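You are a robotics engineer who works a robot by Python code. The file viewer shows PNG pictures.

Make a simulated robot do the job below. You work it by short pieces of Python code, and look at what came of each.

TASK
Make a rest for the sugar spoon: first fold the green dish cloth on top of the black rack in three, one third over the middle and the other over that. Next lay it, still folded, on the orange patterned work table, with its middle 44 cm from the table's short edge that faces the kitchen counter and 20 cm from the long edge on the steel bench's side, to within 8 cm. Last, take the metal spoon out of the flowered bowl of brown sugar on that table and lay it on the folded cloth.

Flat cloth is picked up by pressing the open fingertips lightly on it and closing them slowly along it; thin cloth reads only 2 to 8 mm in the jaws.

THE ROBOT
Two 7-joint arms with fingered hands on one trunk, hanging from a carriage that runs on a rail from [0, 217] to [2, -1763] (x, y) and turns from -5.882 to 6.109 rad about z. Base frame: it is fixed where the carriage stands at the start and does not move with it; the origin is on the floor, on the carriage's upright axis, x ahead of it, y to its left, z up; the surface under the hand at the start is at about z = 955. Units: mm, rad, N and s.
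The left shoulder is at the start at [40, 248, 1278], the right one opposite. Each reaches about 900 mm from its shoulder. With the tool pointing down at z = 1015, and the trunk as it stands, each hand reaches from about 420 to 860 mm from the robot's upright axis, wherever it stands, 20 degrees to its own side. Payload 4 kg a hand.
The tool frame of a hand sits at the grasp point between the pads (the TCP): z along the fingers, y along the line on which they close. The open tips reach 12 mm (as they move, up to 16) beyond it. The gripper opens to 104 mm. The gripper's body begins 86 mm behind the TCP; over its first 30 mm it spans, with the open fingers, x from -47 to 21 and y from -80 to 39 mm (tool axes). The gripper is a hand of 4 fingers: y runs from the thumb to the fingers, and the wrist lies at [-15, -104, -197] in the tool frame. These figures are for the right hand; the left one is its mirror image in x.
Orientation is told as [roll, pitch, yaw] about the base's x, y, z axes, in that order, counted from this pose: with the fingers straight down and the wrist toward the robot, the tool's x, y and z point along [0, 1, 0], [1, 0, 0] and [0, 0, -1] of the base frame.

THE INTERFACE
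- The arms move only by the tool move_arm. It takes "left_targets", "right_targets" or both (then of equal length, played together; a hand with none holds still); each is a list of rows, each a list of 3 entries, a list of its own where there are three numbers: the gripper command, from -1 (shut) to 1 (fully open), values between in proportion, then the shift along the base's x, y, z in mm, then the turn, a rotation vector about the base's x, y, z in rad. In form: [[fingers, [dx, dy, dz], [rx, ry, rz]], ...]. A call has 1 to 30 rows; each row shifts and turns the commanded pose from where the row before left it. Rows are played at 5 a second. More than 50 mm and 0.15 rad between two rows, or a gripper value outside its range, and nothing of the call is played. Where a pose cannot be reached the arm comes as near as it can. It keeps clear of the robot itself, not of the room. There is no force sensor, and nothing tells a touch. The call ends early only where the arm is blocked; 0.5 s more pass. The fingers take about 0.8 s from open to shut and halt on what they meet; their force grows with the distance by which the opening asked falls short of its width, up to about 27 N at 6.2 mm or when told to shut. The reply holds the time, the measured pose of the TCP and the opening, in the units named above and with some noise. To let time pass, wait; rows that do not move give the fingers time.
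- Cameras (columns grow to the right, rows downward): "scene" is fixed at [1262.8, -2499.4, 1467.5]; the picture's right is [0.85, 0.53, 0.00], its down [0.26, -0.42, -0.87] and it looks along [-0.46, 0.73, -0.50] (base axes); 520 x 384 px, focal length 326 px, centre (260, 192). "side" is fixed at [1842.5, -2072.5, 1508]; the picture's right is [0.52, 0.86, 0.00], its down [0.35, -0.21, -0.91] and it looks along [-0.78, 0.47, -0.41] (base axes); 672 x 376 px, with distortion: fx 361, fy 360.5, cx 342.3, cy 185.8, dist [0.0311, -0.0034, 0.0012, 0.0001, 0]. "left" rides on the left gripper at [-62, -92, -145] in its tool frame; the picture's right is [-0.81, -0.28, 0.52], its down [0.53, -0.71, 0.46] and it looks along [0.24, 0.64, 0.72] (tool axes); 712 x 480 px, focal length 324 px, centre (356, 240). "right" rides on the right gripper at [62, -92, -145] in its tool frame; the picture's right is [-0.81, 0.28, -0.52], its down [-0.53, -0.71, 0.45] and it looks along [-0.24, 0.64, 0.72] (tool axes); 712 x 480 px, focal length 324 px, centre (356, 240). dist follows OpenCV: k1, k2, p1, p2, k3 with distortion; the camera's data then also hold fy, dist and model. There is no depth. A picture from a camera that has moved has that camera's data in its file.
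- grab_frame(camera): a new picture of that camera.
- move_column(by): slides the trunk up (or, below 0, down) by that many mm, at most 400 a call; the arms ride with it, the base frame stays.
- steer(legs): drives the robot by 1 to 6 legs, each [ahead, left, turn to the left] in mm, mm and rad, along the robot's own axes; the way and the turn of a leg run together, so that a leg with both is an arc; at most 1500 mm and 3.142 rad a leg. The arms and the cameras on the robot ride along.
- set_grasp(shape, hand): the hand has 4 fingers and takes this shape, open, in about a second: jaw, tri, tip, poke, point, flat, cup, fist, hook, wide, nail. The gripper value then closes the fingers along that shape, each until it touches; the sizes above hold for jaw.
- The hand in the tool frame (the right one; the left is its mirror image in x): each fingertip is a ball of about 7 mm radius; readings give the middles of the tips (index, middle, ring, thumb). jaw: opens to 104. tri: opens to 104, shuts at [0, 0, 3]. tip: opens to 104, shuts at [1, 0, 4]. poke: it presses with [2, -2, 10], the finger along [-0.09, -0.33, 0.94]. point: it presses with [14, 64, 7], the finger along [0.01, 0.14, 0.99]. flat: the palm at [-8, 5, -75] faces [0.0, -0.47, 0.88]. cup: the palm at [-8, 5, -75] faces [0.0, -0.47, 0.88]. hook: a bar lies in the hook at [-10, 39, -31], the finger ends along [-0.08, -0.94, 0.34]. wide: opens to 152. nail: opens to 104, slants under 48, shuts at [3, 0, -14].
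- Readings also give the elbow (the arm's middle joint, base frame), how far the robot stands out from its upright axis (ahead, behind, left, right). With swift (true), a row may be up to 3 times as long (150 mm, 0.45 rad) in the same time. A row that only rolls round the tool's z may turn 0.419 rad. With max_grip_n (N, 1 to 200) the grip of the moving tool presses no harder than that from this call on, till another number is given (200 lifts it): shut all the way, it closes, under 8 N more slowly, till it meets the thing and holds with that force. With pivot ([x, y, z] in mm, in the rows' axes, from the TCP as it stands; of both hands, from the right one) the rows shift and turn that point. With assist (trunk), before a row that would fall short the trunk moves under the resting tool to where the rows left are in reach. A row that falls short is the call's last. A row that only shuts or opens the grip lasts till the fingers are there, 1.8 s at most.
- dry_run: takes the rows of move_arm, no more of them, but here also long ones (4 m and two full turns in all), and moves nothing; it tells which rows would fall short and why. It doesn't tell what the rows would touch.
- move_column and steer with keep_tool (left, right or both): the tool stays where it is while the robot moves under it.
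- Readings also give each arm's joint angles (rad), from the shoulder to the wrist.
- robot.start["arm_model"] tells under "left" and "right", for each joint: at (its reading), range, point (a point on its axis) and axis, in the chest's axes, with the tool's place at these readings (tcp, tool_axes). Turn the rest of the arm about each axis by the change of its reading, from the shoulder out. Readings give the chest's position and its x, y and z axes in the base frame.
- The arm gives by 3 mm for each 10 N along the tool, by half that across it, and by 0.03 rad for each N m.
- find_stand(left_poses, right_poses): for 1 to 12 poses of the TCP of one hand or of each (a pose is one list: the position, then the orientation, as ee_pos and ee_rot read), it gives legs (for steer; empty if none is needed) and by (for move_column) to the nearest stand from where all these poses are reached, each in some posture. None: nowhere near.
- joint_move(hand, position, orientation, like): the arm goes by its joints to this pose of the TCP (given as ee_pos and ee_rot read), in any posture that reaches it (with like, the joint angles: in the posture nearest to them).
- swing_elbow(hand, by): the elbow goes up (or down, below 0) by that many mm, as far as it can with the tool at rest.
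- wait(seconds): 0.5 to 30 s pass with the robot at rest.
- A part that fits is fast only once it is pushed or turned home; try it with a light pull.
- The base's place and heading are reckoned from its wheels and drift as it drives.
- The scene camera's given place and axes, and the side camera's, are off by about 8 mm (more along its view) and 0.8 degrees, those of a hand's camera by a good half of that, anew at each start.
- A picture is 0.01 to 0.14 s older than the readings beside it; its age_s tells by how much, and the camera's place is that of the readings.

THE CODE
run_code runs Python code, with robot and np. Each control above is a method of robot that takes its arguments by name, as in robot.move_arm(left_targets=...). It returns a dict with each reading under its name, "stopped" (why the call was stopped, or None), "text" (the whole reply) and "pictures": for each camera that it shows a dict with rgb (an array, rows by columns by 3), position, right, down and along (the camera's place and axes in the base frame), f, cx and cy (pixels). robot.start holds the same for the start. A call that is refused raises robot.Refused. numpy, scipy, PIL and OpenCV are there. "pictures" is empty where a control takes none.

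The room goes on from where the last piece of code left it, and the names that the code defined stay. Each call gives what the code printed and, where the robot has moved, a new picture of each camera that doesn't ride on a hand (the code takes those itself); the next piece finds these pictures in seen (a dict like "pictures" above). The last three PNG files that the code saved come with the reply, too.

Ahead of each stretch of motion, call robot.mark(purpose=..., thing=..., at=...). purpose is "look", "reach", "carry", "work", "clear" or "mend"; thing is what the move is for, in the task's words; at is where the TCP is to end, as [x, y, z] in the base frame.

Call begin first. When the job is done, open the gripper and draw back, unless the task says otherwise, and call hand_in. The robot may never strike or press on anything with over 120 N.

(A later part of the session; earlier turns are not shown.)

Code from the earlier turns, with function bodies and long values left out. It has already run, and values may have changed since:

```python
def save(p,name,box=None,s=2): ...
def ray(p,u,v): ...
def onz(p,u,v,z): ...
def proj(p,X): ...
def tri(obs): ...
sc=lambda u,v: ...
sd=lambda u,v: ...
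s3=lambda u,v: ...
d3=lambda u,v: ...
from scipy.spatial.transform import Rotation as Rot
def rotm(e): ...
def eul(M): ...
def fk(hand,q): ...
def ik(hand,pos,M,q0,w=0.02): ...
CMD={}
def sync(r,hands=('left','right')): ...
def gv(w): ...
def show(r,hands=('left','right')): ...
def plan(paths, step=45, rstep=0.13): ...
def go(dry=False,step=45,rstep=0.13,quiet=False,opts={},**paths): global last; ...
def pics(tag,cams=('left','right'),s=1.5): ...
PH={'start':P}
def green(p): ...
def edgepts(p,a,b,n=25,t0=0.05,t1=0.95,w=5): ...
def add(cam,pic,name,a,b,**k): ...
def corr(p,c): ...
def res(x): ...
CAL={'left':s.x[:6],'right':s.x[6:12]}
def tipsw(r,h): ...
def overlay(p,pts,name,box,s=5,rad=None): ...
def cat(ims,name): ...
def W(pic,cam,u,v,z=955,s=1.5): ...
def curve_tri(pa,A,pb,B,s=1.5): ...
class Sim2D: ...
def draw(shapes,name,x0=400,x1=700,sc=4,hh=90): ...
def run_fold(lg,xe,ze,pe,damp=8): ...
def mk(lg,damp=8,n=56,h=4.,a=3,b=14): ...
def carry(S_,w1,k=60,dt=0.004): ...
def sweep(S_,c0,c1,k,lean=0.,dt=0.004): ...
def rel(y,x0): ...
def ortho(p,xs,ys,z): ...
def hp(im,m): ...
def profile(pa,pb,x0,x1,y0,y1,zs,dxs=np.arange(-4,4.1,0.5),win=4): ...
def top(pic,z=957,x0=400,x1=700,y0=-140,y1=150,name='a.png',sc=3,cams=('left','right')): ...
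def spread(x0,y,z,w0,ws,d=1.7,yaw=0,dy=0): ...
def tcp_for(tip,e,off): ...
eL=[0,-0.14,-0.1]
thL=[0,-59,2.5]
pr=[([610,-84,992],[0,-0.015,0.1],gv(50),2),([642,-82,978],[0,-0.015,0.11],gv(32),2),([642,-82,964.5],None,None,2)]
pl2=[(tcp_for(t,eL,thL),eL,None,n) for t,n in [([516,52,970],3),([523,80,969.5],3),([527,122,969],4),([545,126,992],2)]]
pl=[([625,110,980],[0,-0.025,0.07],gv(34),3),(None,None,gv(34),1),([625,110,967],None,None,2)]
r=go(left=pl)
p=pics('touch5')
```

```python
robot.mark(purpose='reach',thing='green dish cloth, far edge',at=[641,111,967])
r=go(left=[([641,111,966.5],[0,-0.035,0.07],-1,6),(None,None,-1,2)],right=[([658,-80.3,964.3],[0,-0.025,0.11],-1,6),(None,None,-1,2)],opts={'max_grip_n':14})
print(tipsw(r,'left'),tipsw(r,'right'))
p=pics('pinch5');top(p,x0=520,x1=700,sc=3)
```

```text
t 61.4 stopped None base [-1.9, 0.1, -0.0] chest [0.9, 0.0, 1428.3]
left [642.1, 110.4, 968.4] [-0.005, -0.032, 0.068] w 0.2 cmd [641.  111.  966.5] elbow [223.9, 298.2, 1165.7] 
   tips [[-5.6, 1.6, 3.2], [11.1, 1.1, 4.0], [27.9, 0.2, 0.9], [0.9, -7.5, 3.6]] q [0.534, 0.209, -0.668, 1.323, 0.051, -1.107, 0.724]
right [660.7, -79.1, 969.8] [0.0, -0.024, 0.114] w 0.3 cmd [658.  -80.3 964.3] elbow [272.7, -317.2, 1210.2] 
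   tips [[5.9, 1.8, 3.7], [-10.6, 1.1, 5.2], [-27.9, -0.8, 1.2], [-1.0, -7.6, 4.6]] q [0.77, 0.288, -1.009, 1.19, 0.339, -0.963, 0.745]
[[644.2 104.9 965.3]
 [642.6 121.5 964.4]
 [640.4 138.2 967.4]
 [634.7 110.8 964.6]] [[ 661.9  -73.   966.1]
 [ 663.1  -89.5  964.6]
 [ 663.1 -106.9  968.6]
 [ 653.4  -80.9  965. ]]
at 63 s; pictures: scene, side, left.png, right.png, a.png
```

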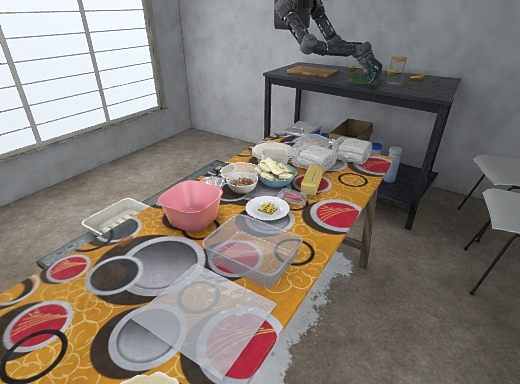

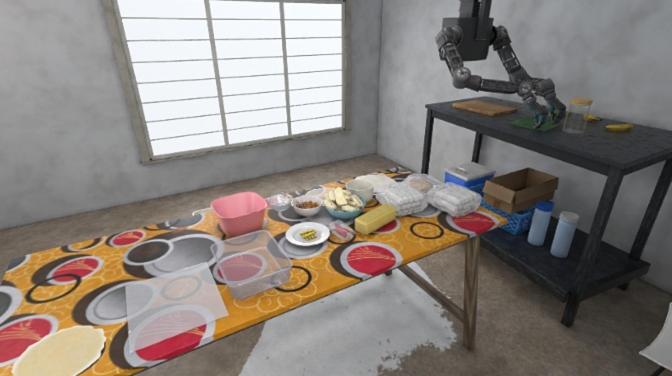

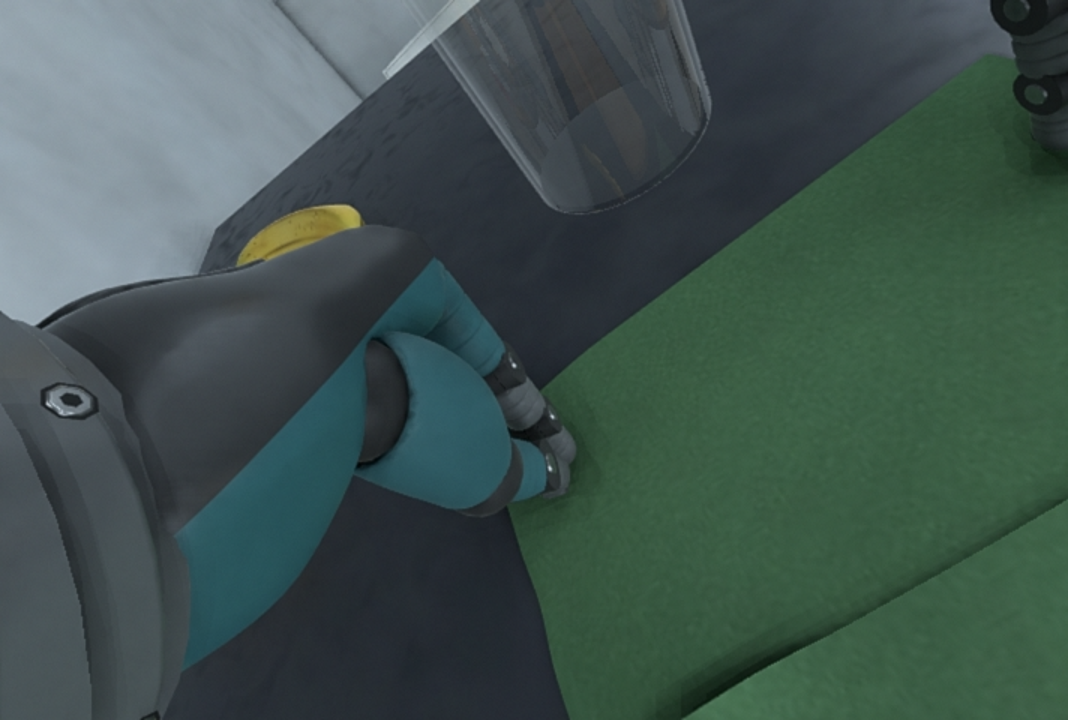

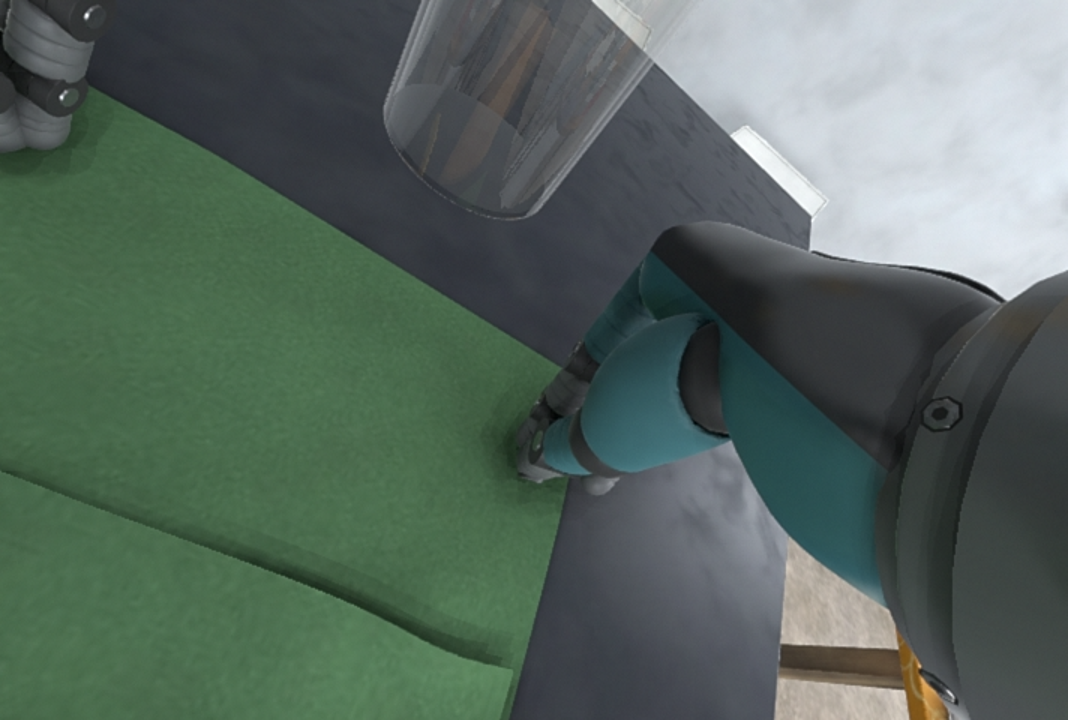

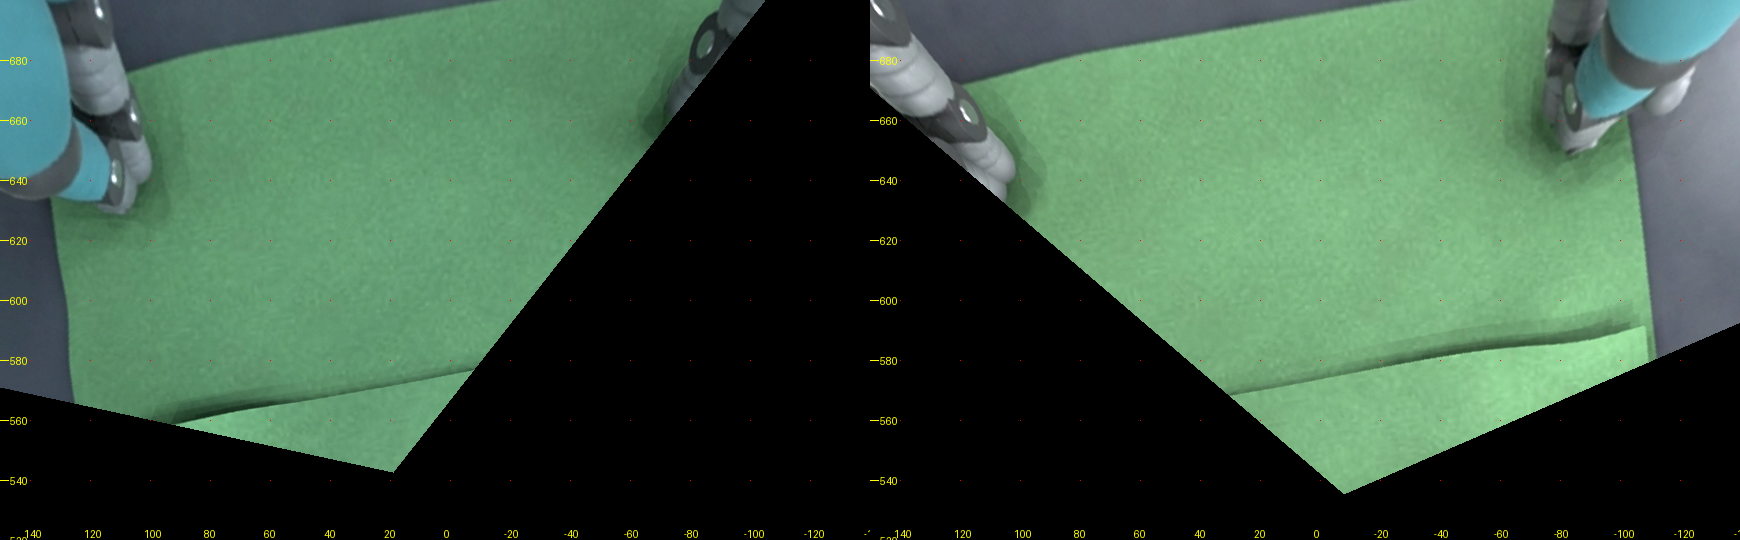

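```python
B=PH['pinch5']
e1=W(B,'left',545,388,956);e2=W(B,'right',560,366,956);print(e1,e2,W(B,'left',985,56,956),W(B,'right',88,85,956))
print('sides',W(B,'left',510,512,956),W(B,'left',569,719,956),W(B,'right',567,485,956),W(B,'right',511,719,956))
robot.mark(purpose='mend',thing='green dish cloth, far edge',at=[641,112,966])
pl=[([641,111,973],None,None,1),([641,113,974],[0,-0.012,0.1],gv(44),3),(None,None,None,1),([641,113,965.5],None,None,2)]
pr=[([658,-80,971],None,None,1),([666,-77,972],[0,-0.005,0.13],gv(44),3),(None,None,None,1),([666,-77,963],None,None,2)]
r=go(left=pl,right=pr,opts={'max_grip_n':200})
print(tipsw(r,'left'),tipsw(r,'right'))
p=pics('touch6');top(p,x0=550,x1=730,sc=3)
```

```text
[676.7 105.8 956. ] [710.  -77.9 956. ] [713.6 -90.8 956. ] [672.4 120.9 956. ]
sides [631.9 133.1 956. ] [565.4 125.9 956. ] [ 659.1 -103.   956. ] [ 580.6 -113.3  956. ]
t 65.7 stopped None base [-1.9, 0.1, -0.0] chest [0.8, -0.1, 1428.5]
left [641.1, 114.3, 966.2] [-0.008, -0.008, 0.101] w 44.9 cmd [641.  113.  965.5] elbow [222.8, 291.2, 1166.7] 
   tips [[-5.3, 28.3, 4.3], [11.4, 28.7, 3.2], [28.5, 29.1, 0.8], [1.0, -31.1, 2.7]] q [0.539, 0.197, -0.658, 1.307, 0.045, -1.133, 0.742]
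right [668.8, -76.8, 968.0] [-0.001, -0.005, 0.129] w 43.8 cmd [666. -77. 963.] elbow [278.4, -306.8, 1214.9] 
   tips [[6.4, 28.5, 4.4], [-11.2, 29.6, 3.6], [-28.5, 29.2, 0.9], [-1.4, -31.1, 3.5]] q [0.796, 0.258, -1.005, 1.122, 0.379, -0.949, 0.693]
[[669.8 111.8 962.2]
 [668.5 128.5 963.1]
 [667.2 145.6 965.4]
 [610.1 112.1 963.2]] [[ 696.3  -66.8  963.7]
 [ 699.6  -84.1  964.6]
 [ 701.4 -101.3  967.3]
 [ 638.2  -82.2  964.3]]
at 66 s; pictures: scene, side, left.png, right.png, a.png
```

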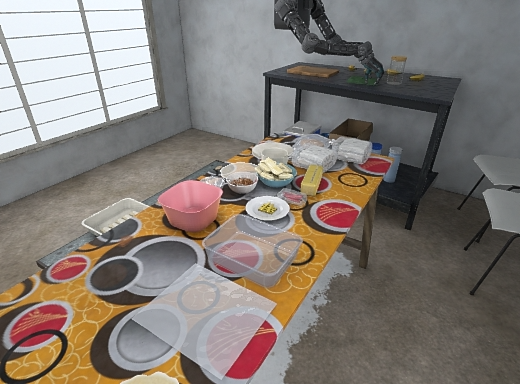

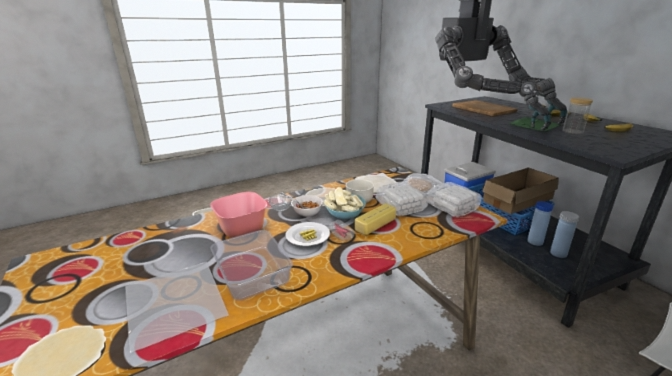

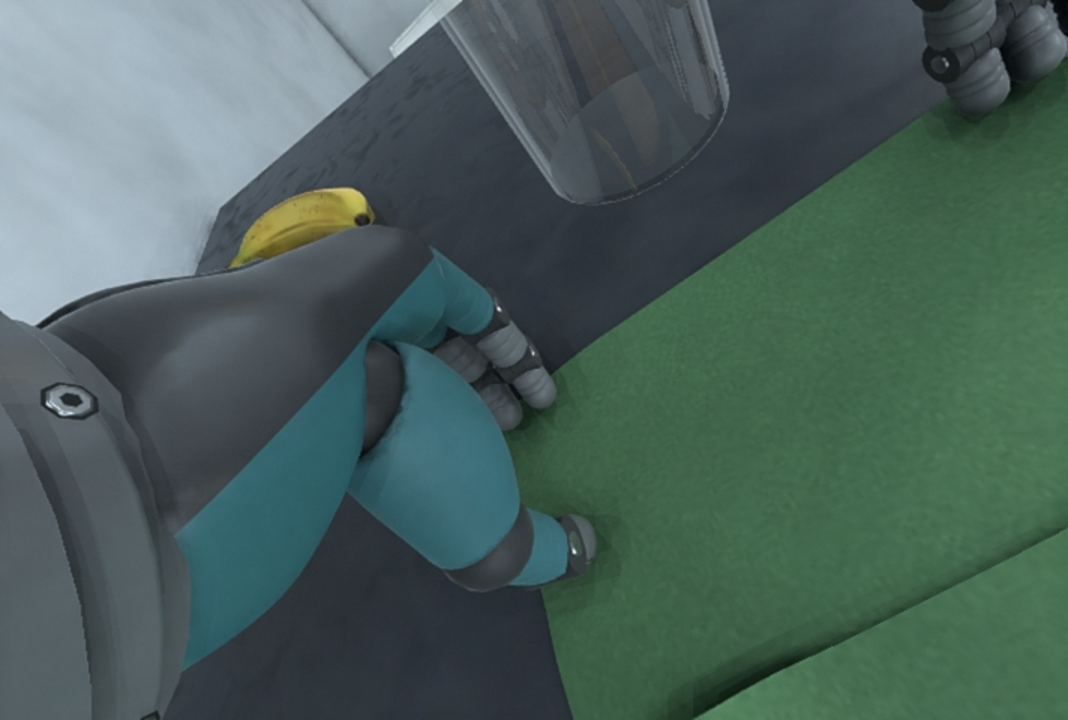

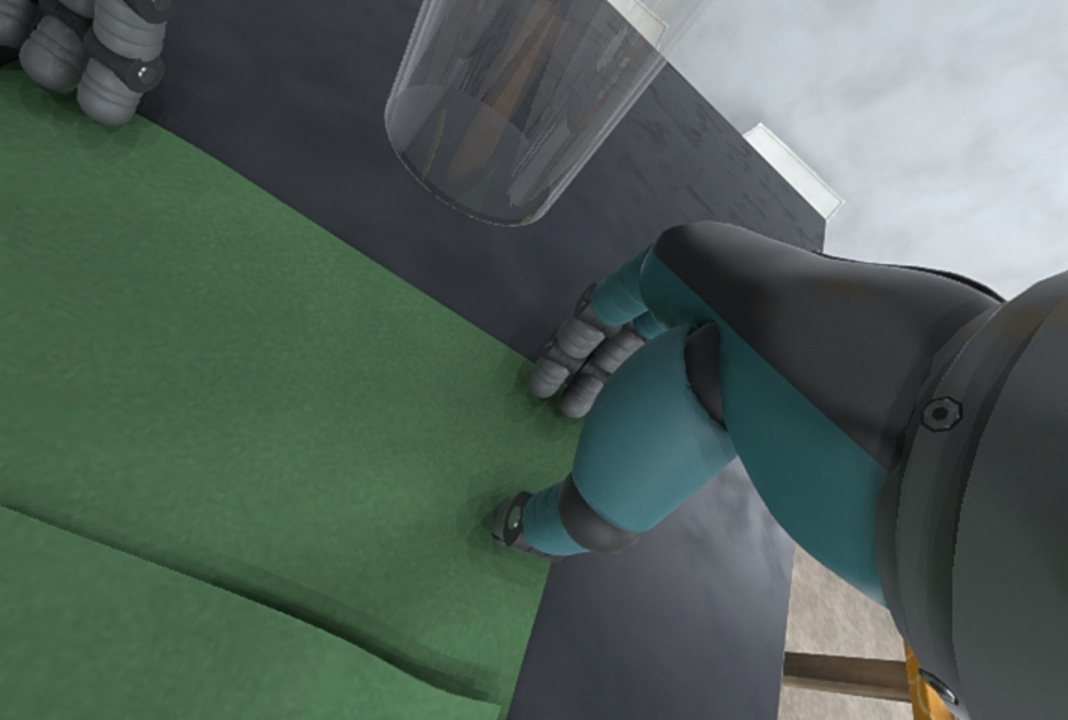

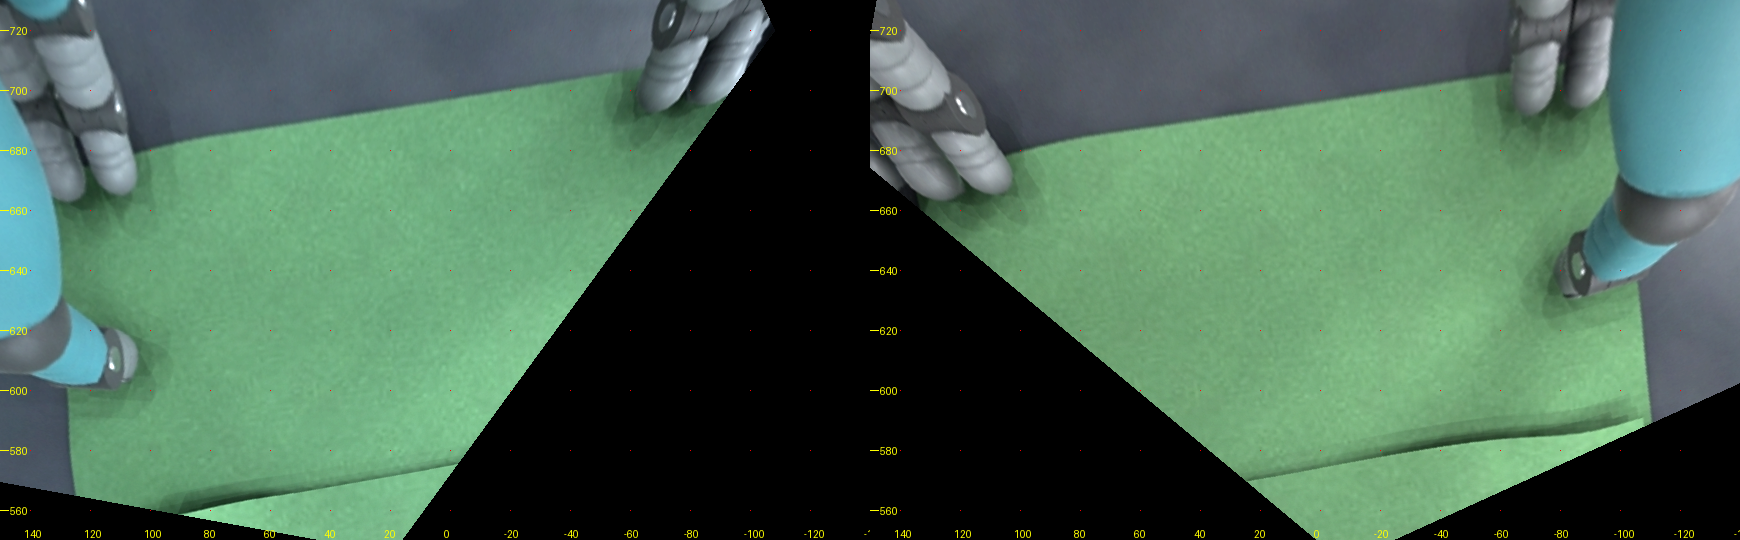

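```python
r=go(left=[([637,112.6,965.3],None,-1,8),(None,None,-1,1)],right=[([662,-77.5,963],None,-1,8),(None,None,-1,1)],opts={'max_grip_n':20})
print(tipsw(r,'left'),tipsw(r,'right'))
p=pics('pinch6');top(p,x0=550,x1=730,sc=3)
```

```text
t 68.9 stopped None base [-1.9, 0.1, -0.0] chest [1.1, -0.1, 1428.3]
left [637.8, 113.7, 965.2] [-0.007, -0.014, 0.104] w 7.2 cmd [637.  112.6 965.3] elbow [222.6, 294.4, 1163.9] 
   tips [[-7.2, 11.2, 3.5], [10.9, 7.0, 1.3], [28.1, 6.3, -0.1], [-2.6, -1.8, -0.1]] q [0.529, 0.202, -0.658, 1.323, 0.04, -1.134, 0.747]
right [664.4, -77.8, 965.6] [0.001, -0.008, 0.129] w 7.5 cmd [662.  -77.5 963. ] elbow [275.5, -310.8, 1212.3] 
   tips [[6.7, 10.5, 2.7], [-11.6, 8.2, 2.3], [-27.0, 6.9, 0.4], [1.1, -0.9, -1.1]] q [0.782, 0.274, -1.005, 1.15, 0.37, -0.955, 0.703]
[[649.7 107.7 961.9]
 [643.7 125.3 963.9]
 [641.1 142.3 965.2]
 [636.3 110.9 965.3]] [[ 674.   -69.8  963. ]
 [ 674.   -88.2  963.4]
 [ 674.7 -103.7  965.2]
 [ 663.4  -76.8  966.7]]
at 69 s; pictures: scene, side, left.png, right.png, a.png
```

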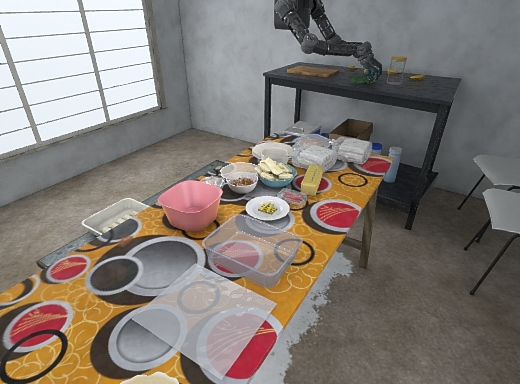

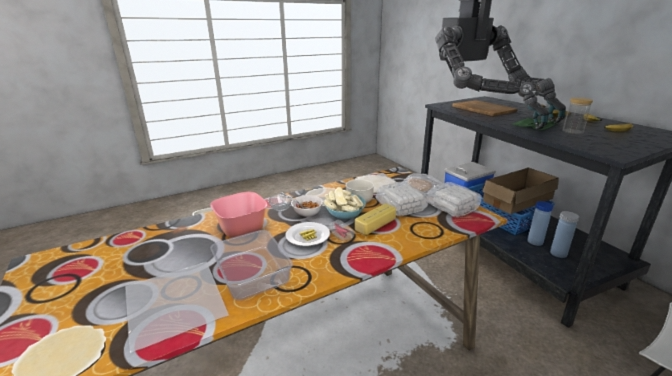

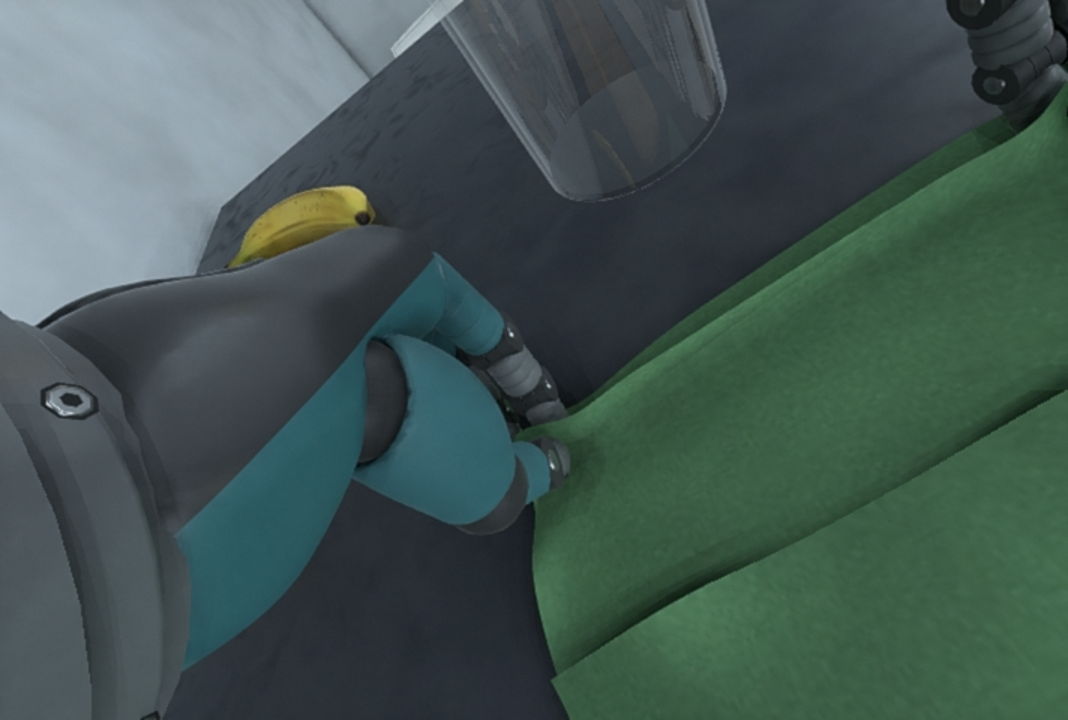

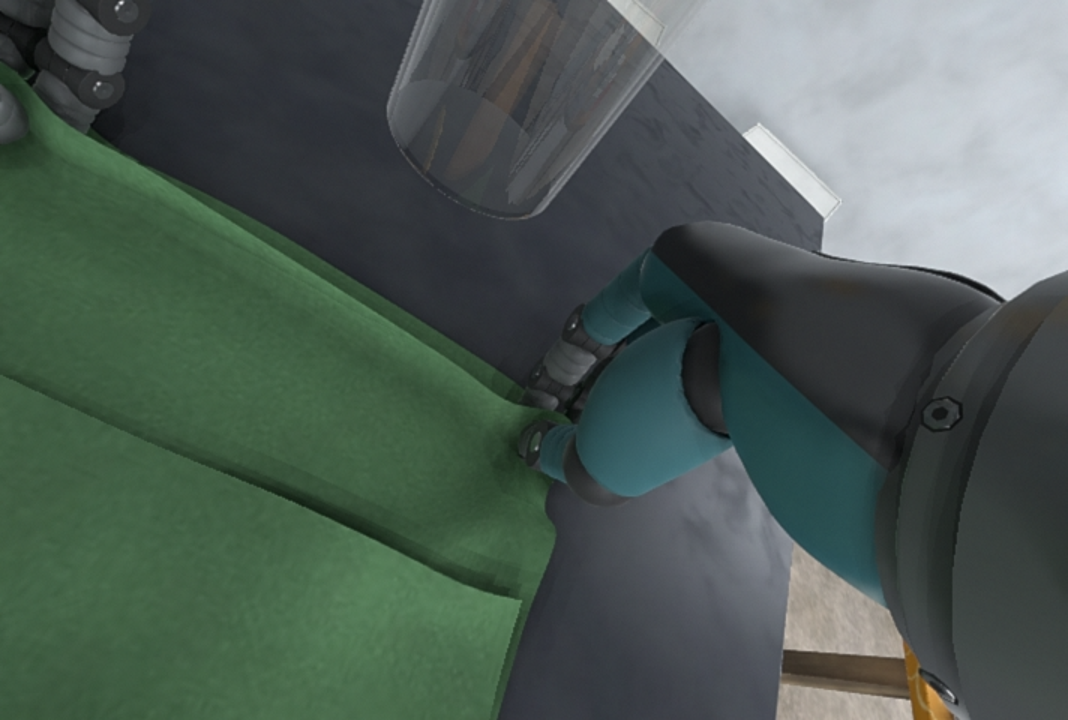

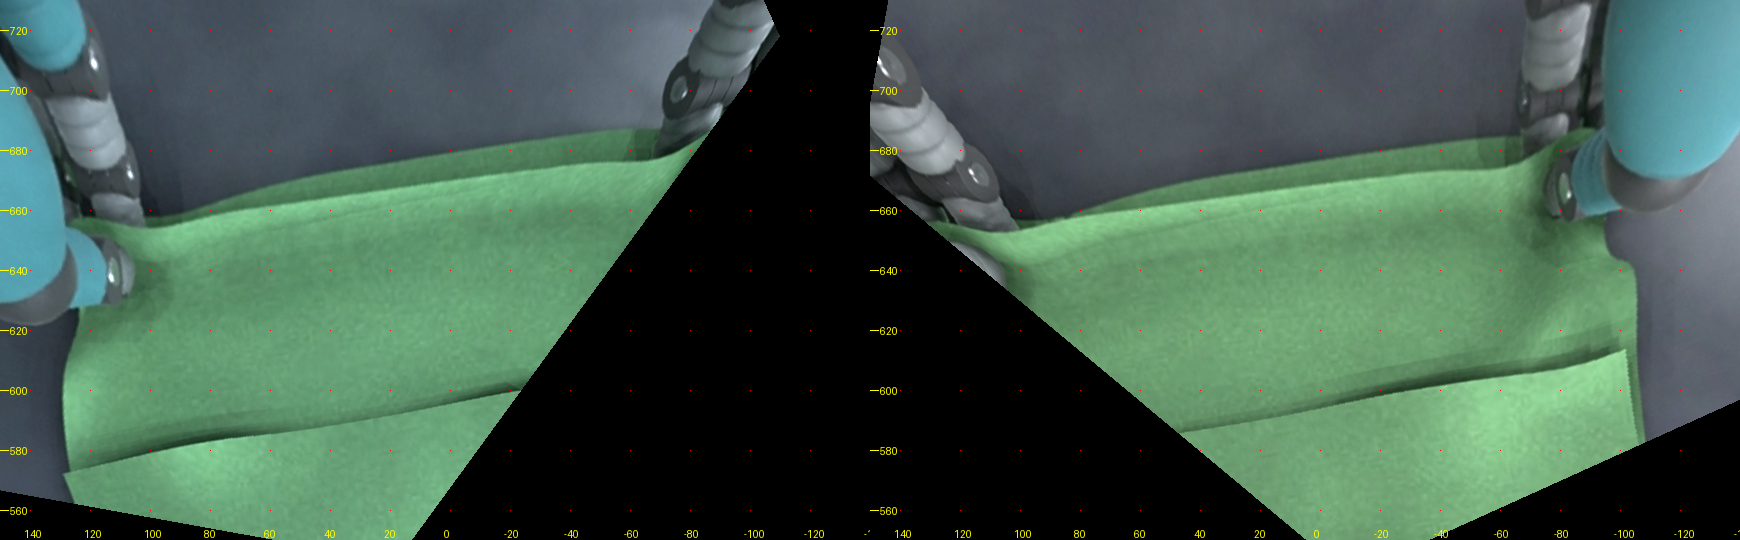

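```python
n=np.array([np.cos(.16),np.sin(.16),0])
def arc(p0,tot,zoff,yaw):
    out=[]
    for f,hh,pt in [(0.12,30,-0.08),(0.35,47,-0.18),(0.62,49,-0.28),(0.85,38,-0.36),(1.0,25,-0.4)]:
        p=np.array(p0,float)-n*tot*f;p[2]=955+hh+zoff;out.append((p,[0,pt,yaw],None,2))
    return out
pl=arc([637,112.6,0],100,1.5,0.13);pr=arc([662,-77.5,0],96,-1.5,0.16)
robot.mark(purpose='work',thing='green dish cloth, second fold',at=[float(v) for v in pl[-1][0]])
go(left=pl,right=pr,dry=True)
r=go(left=pl,right=pr)
print(tipsw(r,'left'),tipsw(r,'right'))
p=pics('low2');top(p,x0=460,x1=680,sc=3)
```

```text
10 rows: every row is in reach
left fingertips at the last pose, as now bent (base frame): [[549.0, 92.0, 981.0], [542.0, 109.0, 982.0], [540.0, 126.0, 983.0], [535.0, 95.0, 980.0]]
right fingertips at the last pose, as now bent (base frame): [[578.0, -85.0, 981.0], [578.0, -103.0, 982.0], [579.0, -120.0, 983.0], [568.0, -92.0, 980.0]]
t 71.7 stopped None base [-1.9, 0.1, -0.0] chest [0.4, -0.1, 1428.8]
left [535.2, 97.3, 979.5] [-0.004, -0.39, 0.13] w 2.4 cmd [538.3  96.7 981.5] elbow [111.1, 335.5, 1122.9] 
   tips [[-6.8, 10.2, 4.1], [10.7, 4.7, 2.2], [27.9, 3.5, -0.5], [-1.9, -2.1, 1.7]] q [0.155, 0.34, -0.773, 1.785, -0.545, -1.075, 1.136]
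right [568.2, -93.0, 980.7] [0.001, -0.401, 0.158] w 6.0 cmd [567.2 -92.8 978.5] elbow [166.5, -398.6, 1167.2] 
   tips [[6.4, 10.3, 4.4], [-10.9, 6.9, 1.5], [-27.9, 6.2, 0.2], [1.2, -2.8, 0.5]] q [0.389, 0.55, -0.972, 1.728, -0.271, -0.833, 1.126]
[[547.   92.  979.6]
 [539.  108.6 979.2]
 [534.6 125.4 981.2]
 [534.2  95.2 977.1]] [[ 578.3  -84.9  980.7]
 [ 576.8 -102.7  982. ]
 [ 578.3 -119.6  982.9]
 [ 565.7  -92.2  979.1]]
at 72 s; pictures: scene, side, left.png, right.png, a.png
```

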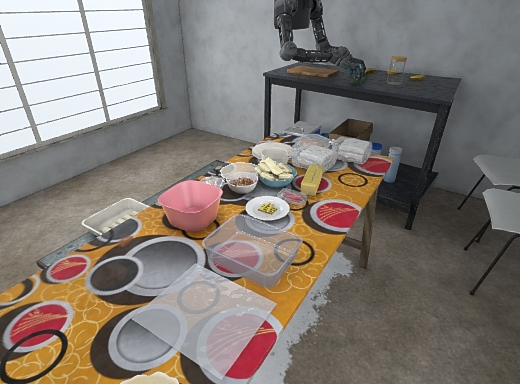

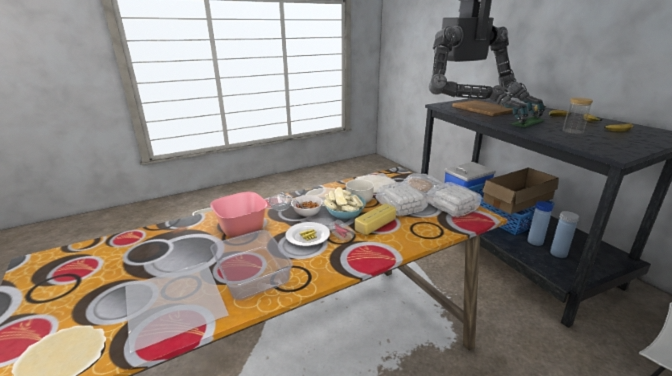

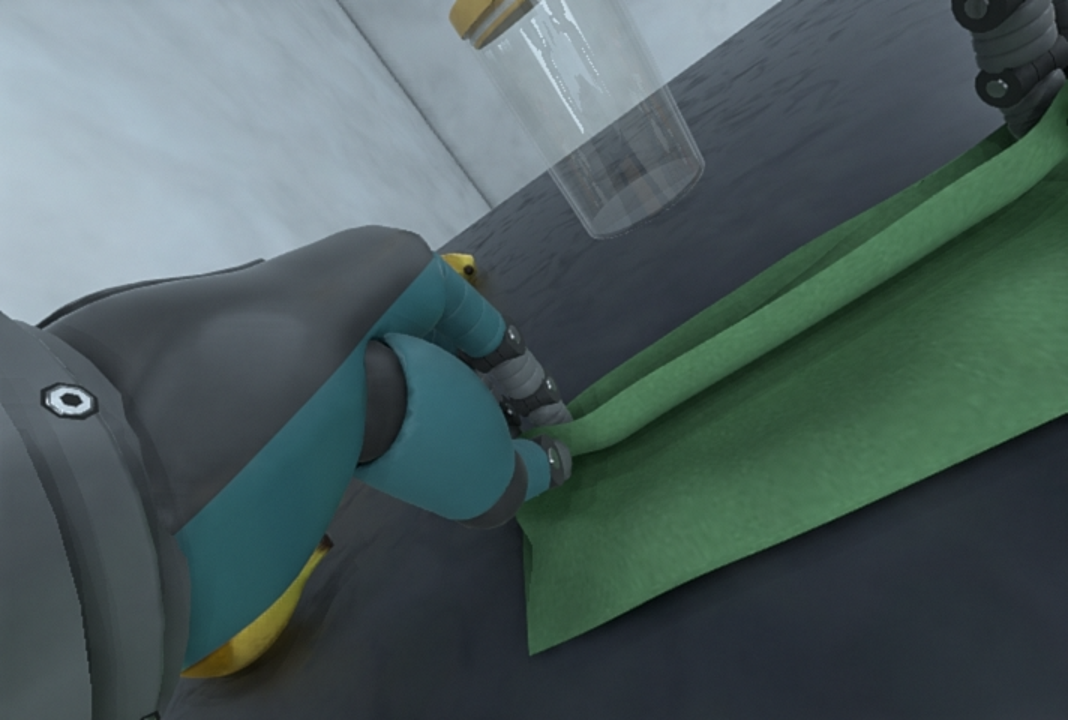

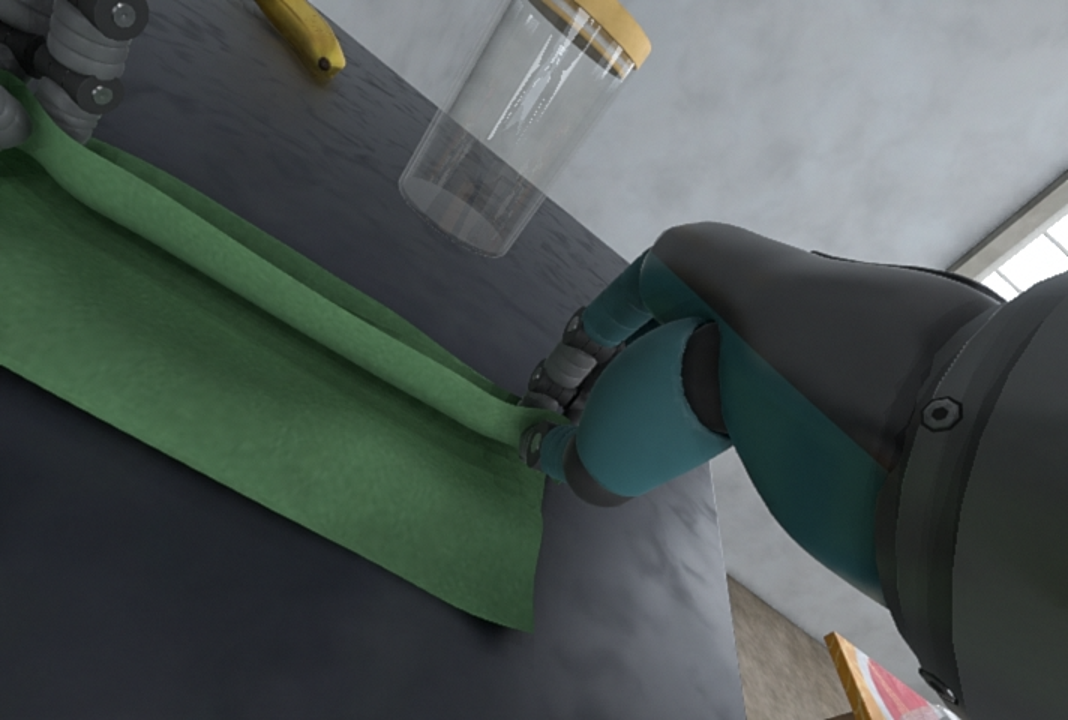

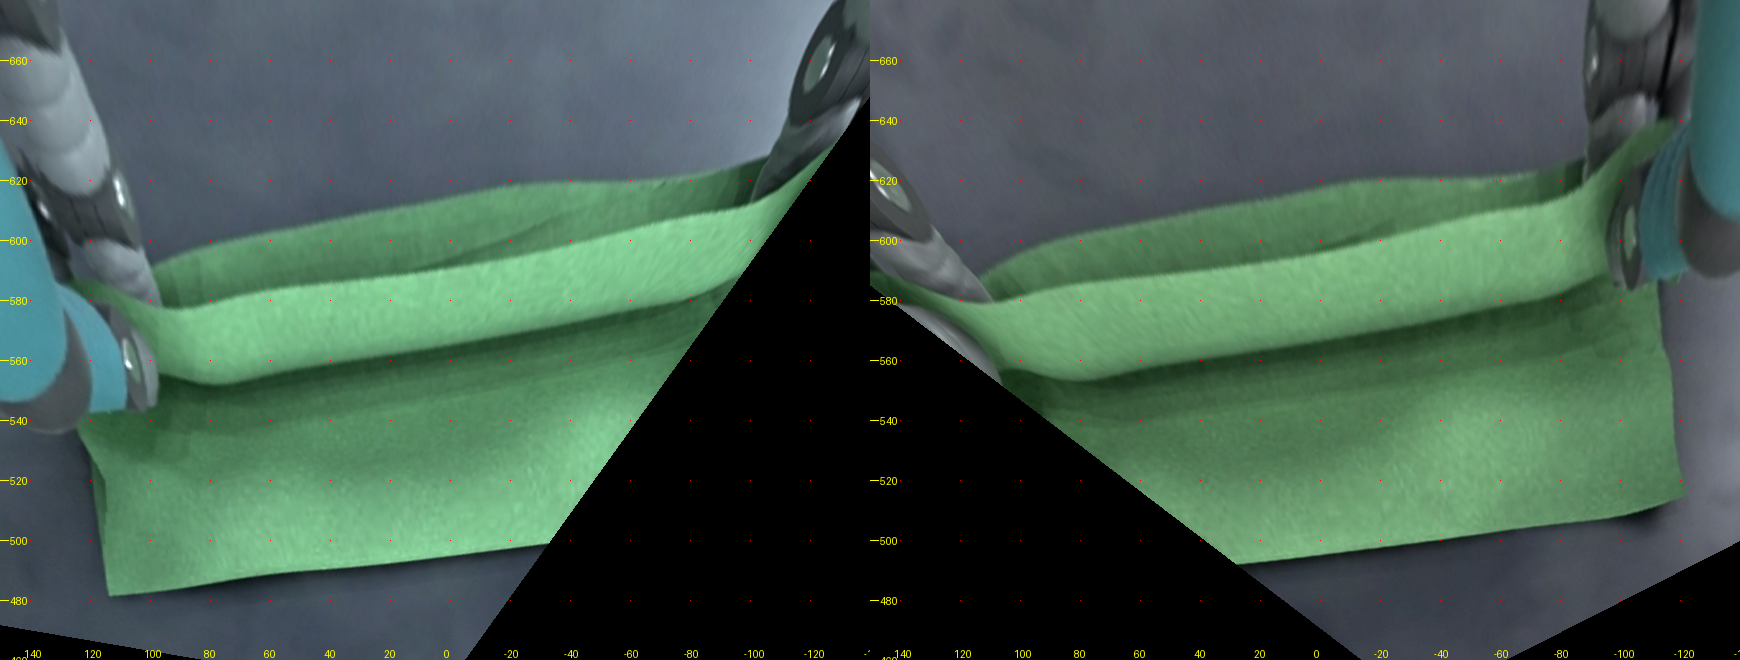

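```python
def rel2(p0,zoff,yaw):
    p0=np.array(p0,float);out=[]
    for d,z,pt,w in [(5,979,-0.28,16),(13,980,-0.15,32),(21,983,-0.03,48),(12,994,0,40)]:
        p=p0-n*d;p[2]=z+zoff;out.append((p,[0,pt,yaw],gv(w),1))
    return out
r=go(left=rel2(CMD['left']['p'],1.5,0.13),right=rel2(CMD['right']['p'],-1.5,0.16),rstep=0.14,opts={'max_grip_n':200})
print(tipsw(r,'left'),tipsw(r,'right'))
p=pics('rel2');top(p,x0=460,x1=680,sc=3)
```

```text
t 72.9 stopped None base [-1.9, 0.1, -0.0] chest [0.3, -0.1, 1428.0]
left [524.4, 93.0, 993.1] [-0.005, 0.002, 0.128] w 38.7 cmd [526.4  94.8 995.5] elbow [156.4, 320.1, 1129.4] 
   tips [[-6.4, 27.0, 3.4], [11.0, 27.9, 3.3], [28.1, 27.7, -0.2], [0.1, -28.1, 3.3]] q [0.293, 0.284, -0.682, 1.784, -0.068, -1.389, 0.85]
right [556.6, -95.1, 993.4] [0.003, -0.002, 0.163] w 40.3 cmd [555.4 -94.7 992.5] elbow [221.5, -391.5, 1196.6] 
   tips [[6.1, 26.1, 4.0], [-10.7, 28.0, 3.9], [-27.9, 28.4, 0.0], [0.2, -27.8, 2.8]] q [0.606, 0.531, -0.998, 1.695, 0.326, -1.147, 0.826]
[[552.   90.1 989.7]
 [550.7 107.5 989.7]
 [548.3 124.4 993.1]
 [496.5  89.5 989.9]] [[ 581.4  -84.8  989.5]
 [ 586.  -101.1  989.5]
 [ 589.2 -118.   993.4]
 [ 529.1  -99.4  990.5]]
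at 73 s; pictures: scene, side, left.png, right.png, a.png
```

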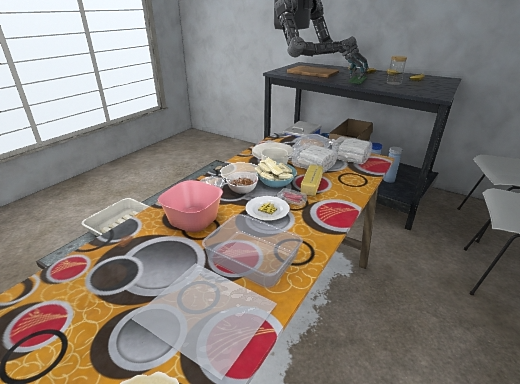

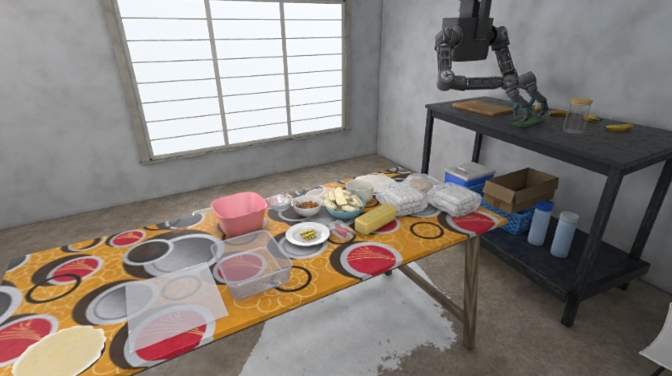

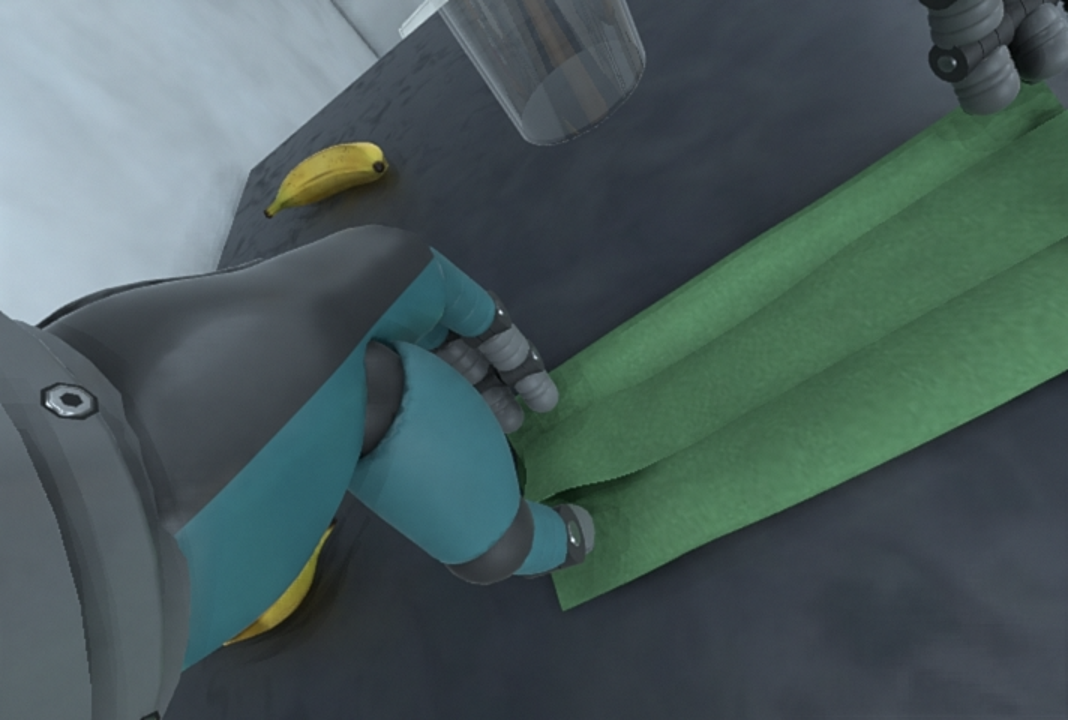

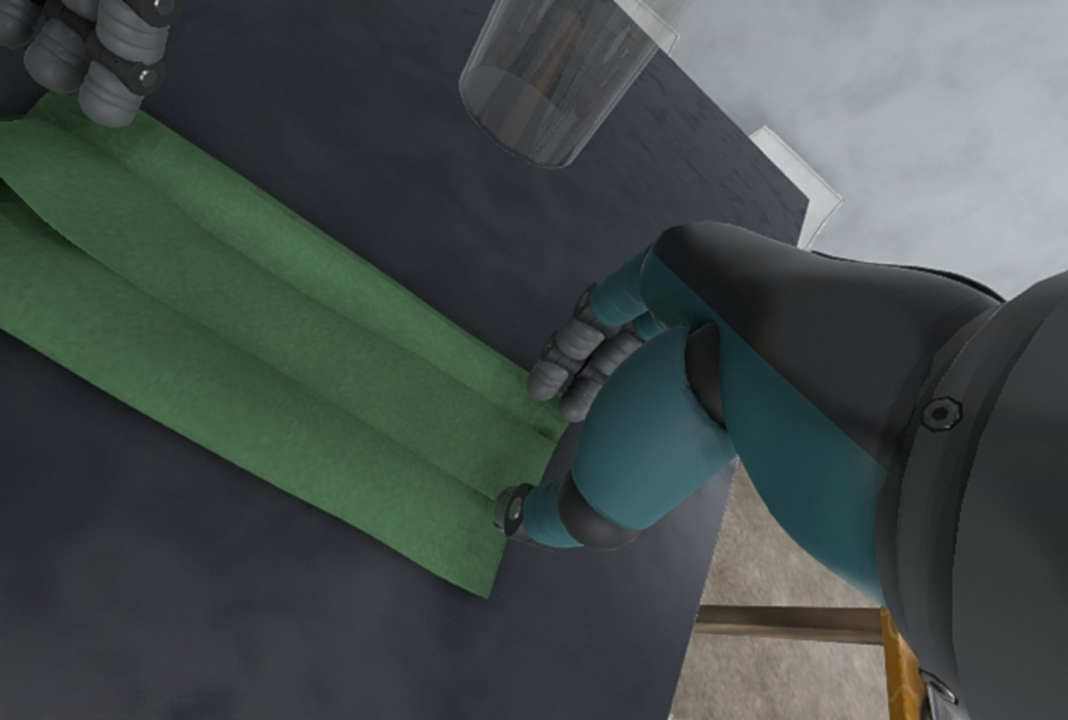

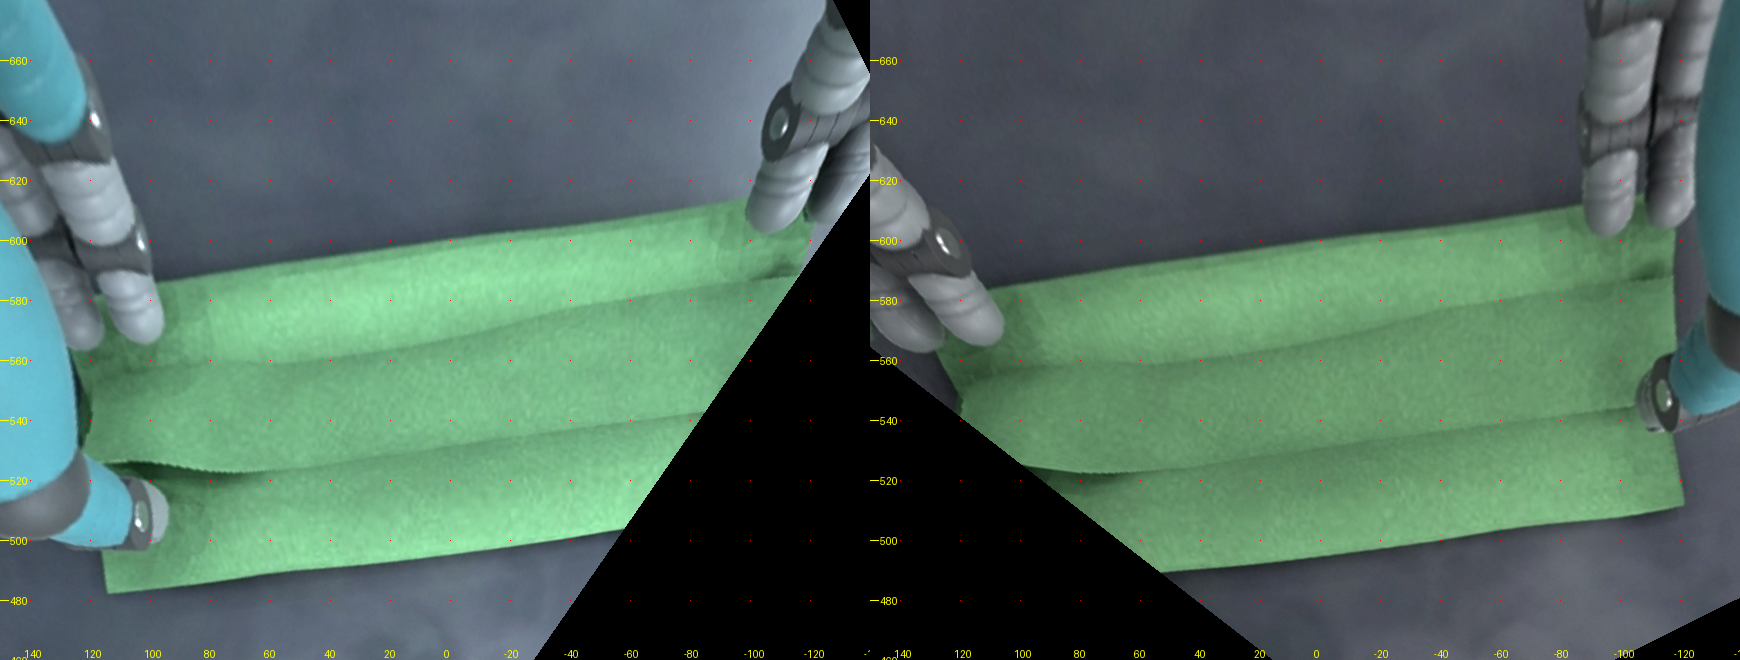

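```python
B2=pics('rel2b')
cl,cr=corr(B2['left'],CAL['left']),corr(B2['right'],CAL['right'])
def rotp(p,ang,c):
    Rz=Rot.from_euler('z',-ang).as_matrix();q=dict(p);c=np.array([c[0],c[1],0.])
    q['position']=Rz@(p['position']-c)+c
    for k in ('right','down','along'): q[k]=Rz@p[k]
    return q
def prof(cl,cr,x0,x1,bands,zs=np.arange(948,976,.5),stepx=4):
    for y0,y1 in bands:
        xs,C=profile(cl,cr,x0,x1,y0,y1,zs,dxs=np.arange(-4,4.1,1));o=[]
        for k in range(8,len(xs),2*stepx):
            i,j=np.unravel_index(C[:,:,k].argmax(),C.shape[:2]);o.append(f'{xs[k]:.0f}:{zs[i]:.1f}({C[i,j,k]:.1f})')
        print(y0,y1,' '.join(o))
prof(rotp(cl,0.13,(545,0)),rotp(cr,0.13,(545,0)),494,602,[(35,70),(-15,20),(-60,-25)])
save(B2['left'],'a.png',box=(330,200,530,420),s=5);save(B2['right'],'b.png',box=(240,210,420,410),s=6)
```

```text
35 70 498:950.5(0.8) 502:953.0(0.4) 506:954.0(0.4) 510:955.5(0.7) 514:957.0(0.8) 518:957.0(0.7) 522:956.0(0.7) 526:955.0(0.7) 530:954.5(0.6) 534:953.0(0.7) 538:953.5(0.7) 542:953.0(0.7) 546:953.0(0.7) 550:952.5(0.8) 554:953.0(0.8) 558:952.5(0.8) 562:952.5(0.8) 566:953.0(0.7) 570:953.5(0.8) 574:954.5(0.8) 578:958.5(0.8) 582:961.5(0.8) 586:964.0(0.8) 590:964.0(0.7) 594:962.0(0.6) 598:948.0(0.3)
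-15 20 498:949.0(0.5) 502:952.5(0.7) 506:954.0(0.8) 510:955.0(0.8) 514:955.5(0.8) 518:956.0(0.8) 522:955.5(0.8) 526:954.0(0.7) 530:952.5(0.7) 534:951.0(0.6) 538:951.5(0.7) 542:951.5(0.8) 546:951.5(0.8) 550:951.5(0.8) 554:951.5(0.8) 558:951.5(0.9) 562:952.0(0.8) 566:951.5(0.8) 570:951.5(0.7) 574:954.0(0.7) 578:958.5(0.8) 582:961.5(0.8) 586:964.5(0.8) 590:964.5(0.5) 594:951.5(0.2) 598:953.5(0.3)
-60 -25 498:950.0(0.6) 502:951.0(0.4) 506:952.5(0.7) 510:953.5(0.8) 514:954.0(0.9) 518:954.5(0.8) 522:954.0(0.8) 526:953.0(0.6) 530:952.5(0.7) 534:951.5(0.6) 538:951.5(0.7) 542:951.5(0.8) 546:951.5(0.8) 550:951.5(0.7) 554:951.5(0.7) 558:952.5(0.8) 562:952.5(0.8) 566:952.5(0.8) 570:953.0(0.7) 574:954.0(0.7) 578:957.0(0.8) 582:961.0(0.7) 586:964.0(0.7) 590:963.0(0.5) 594:949.5(0.4) 598:960.5(0.5)
at 73 s; pictures: right.png, a.png, b.png
```

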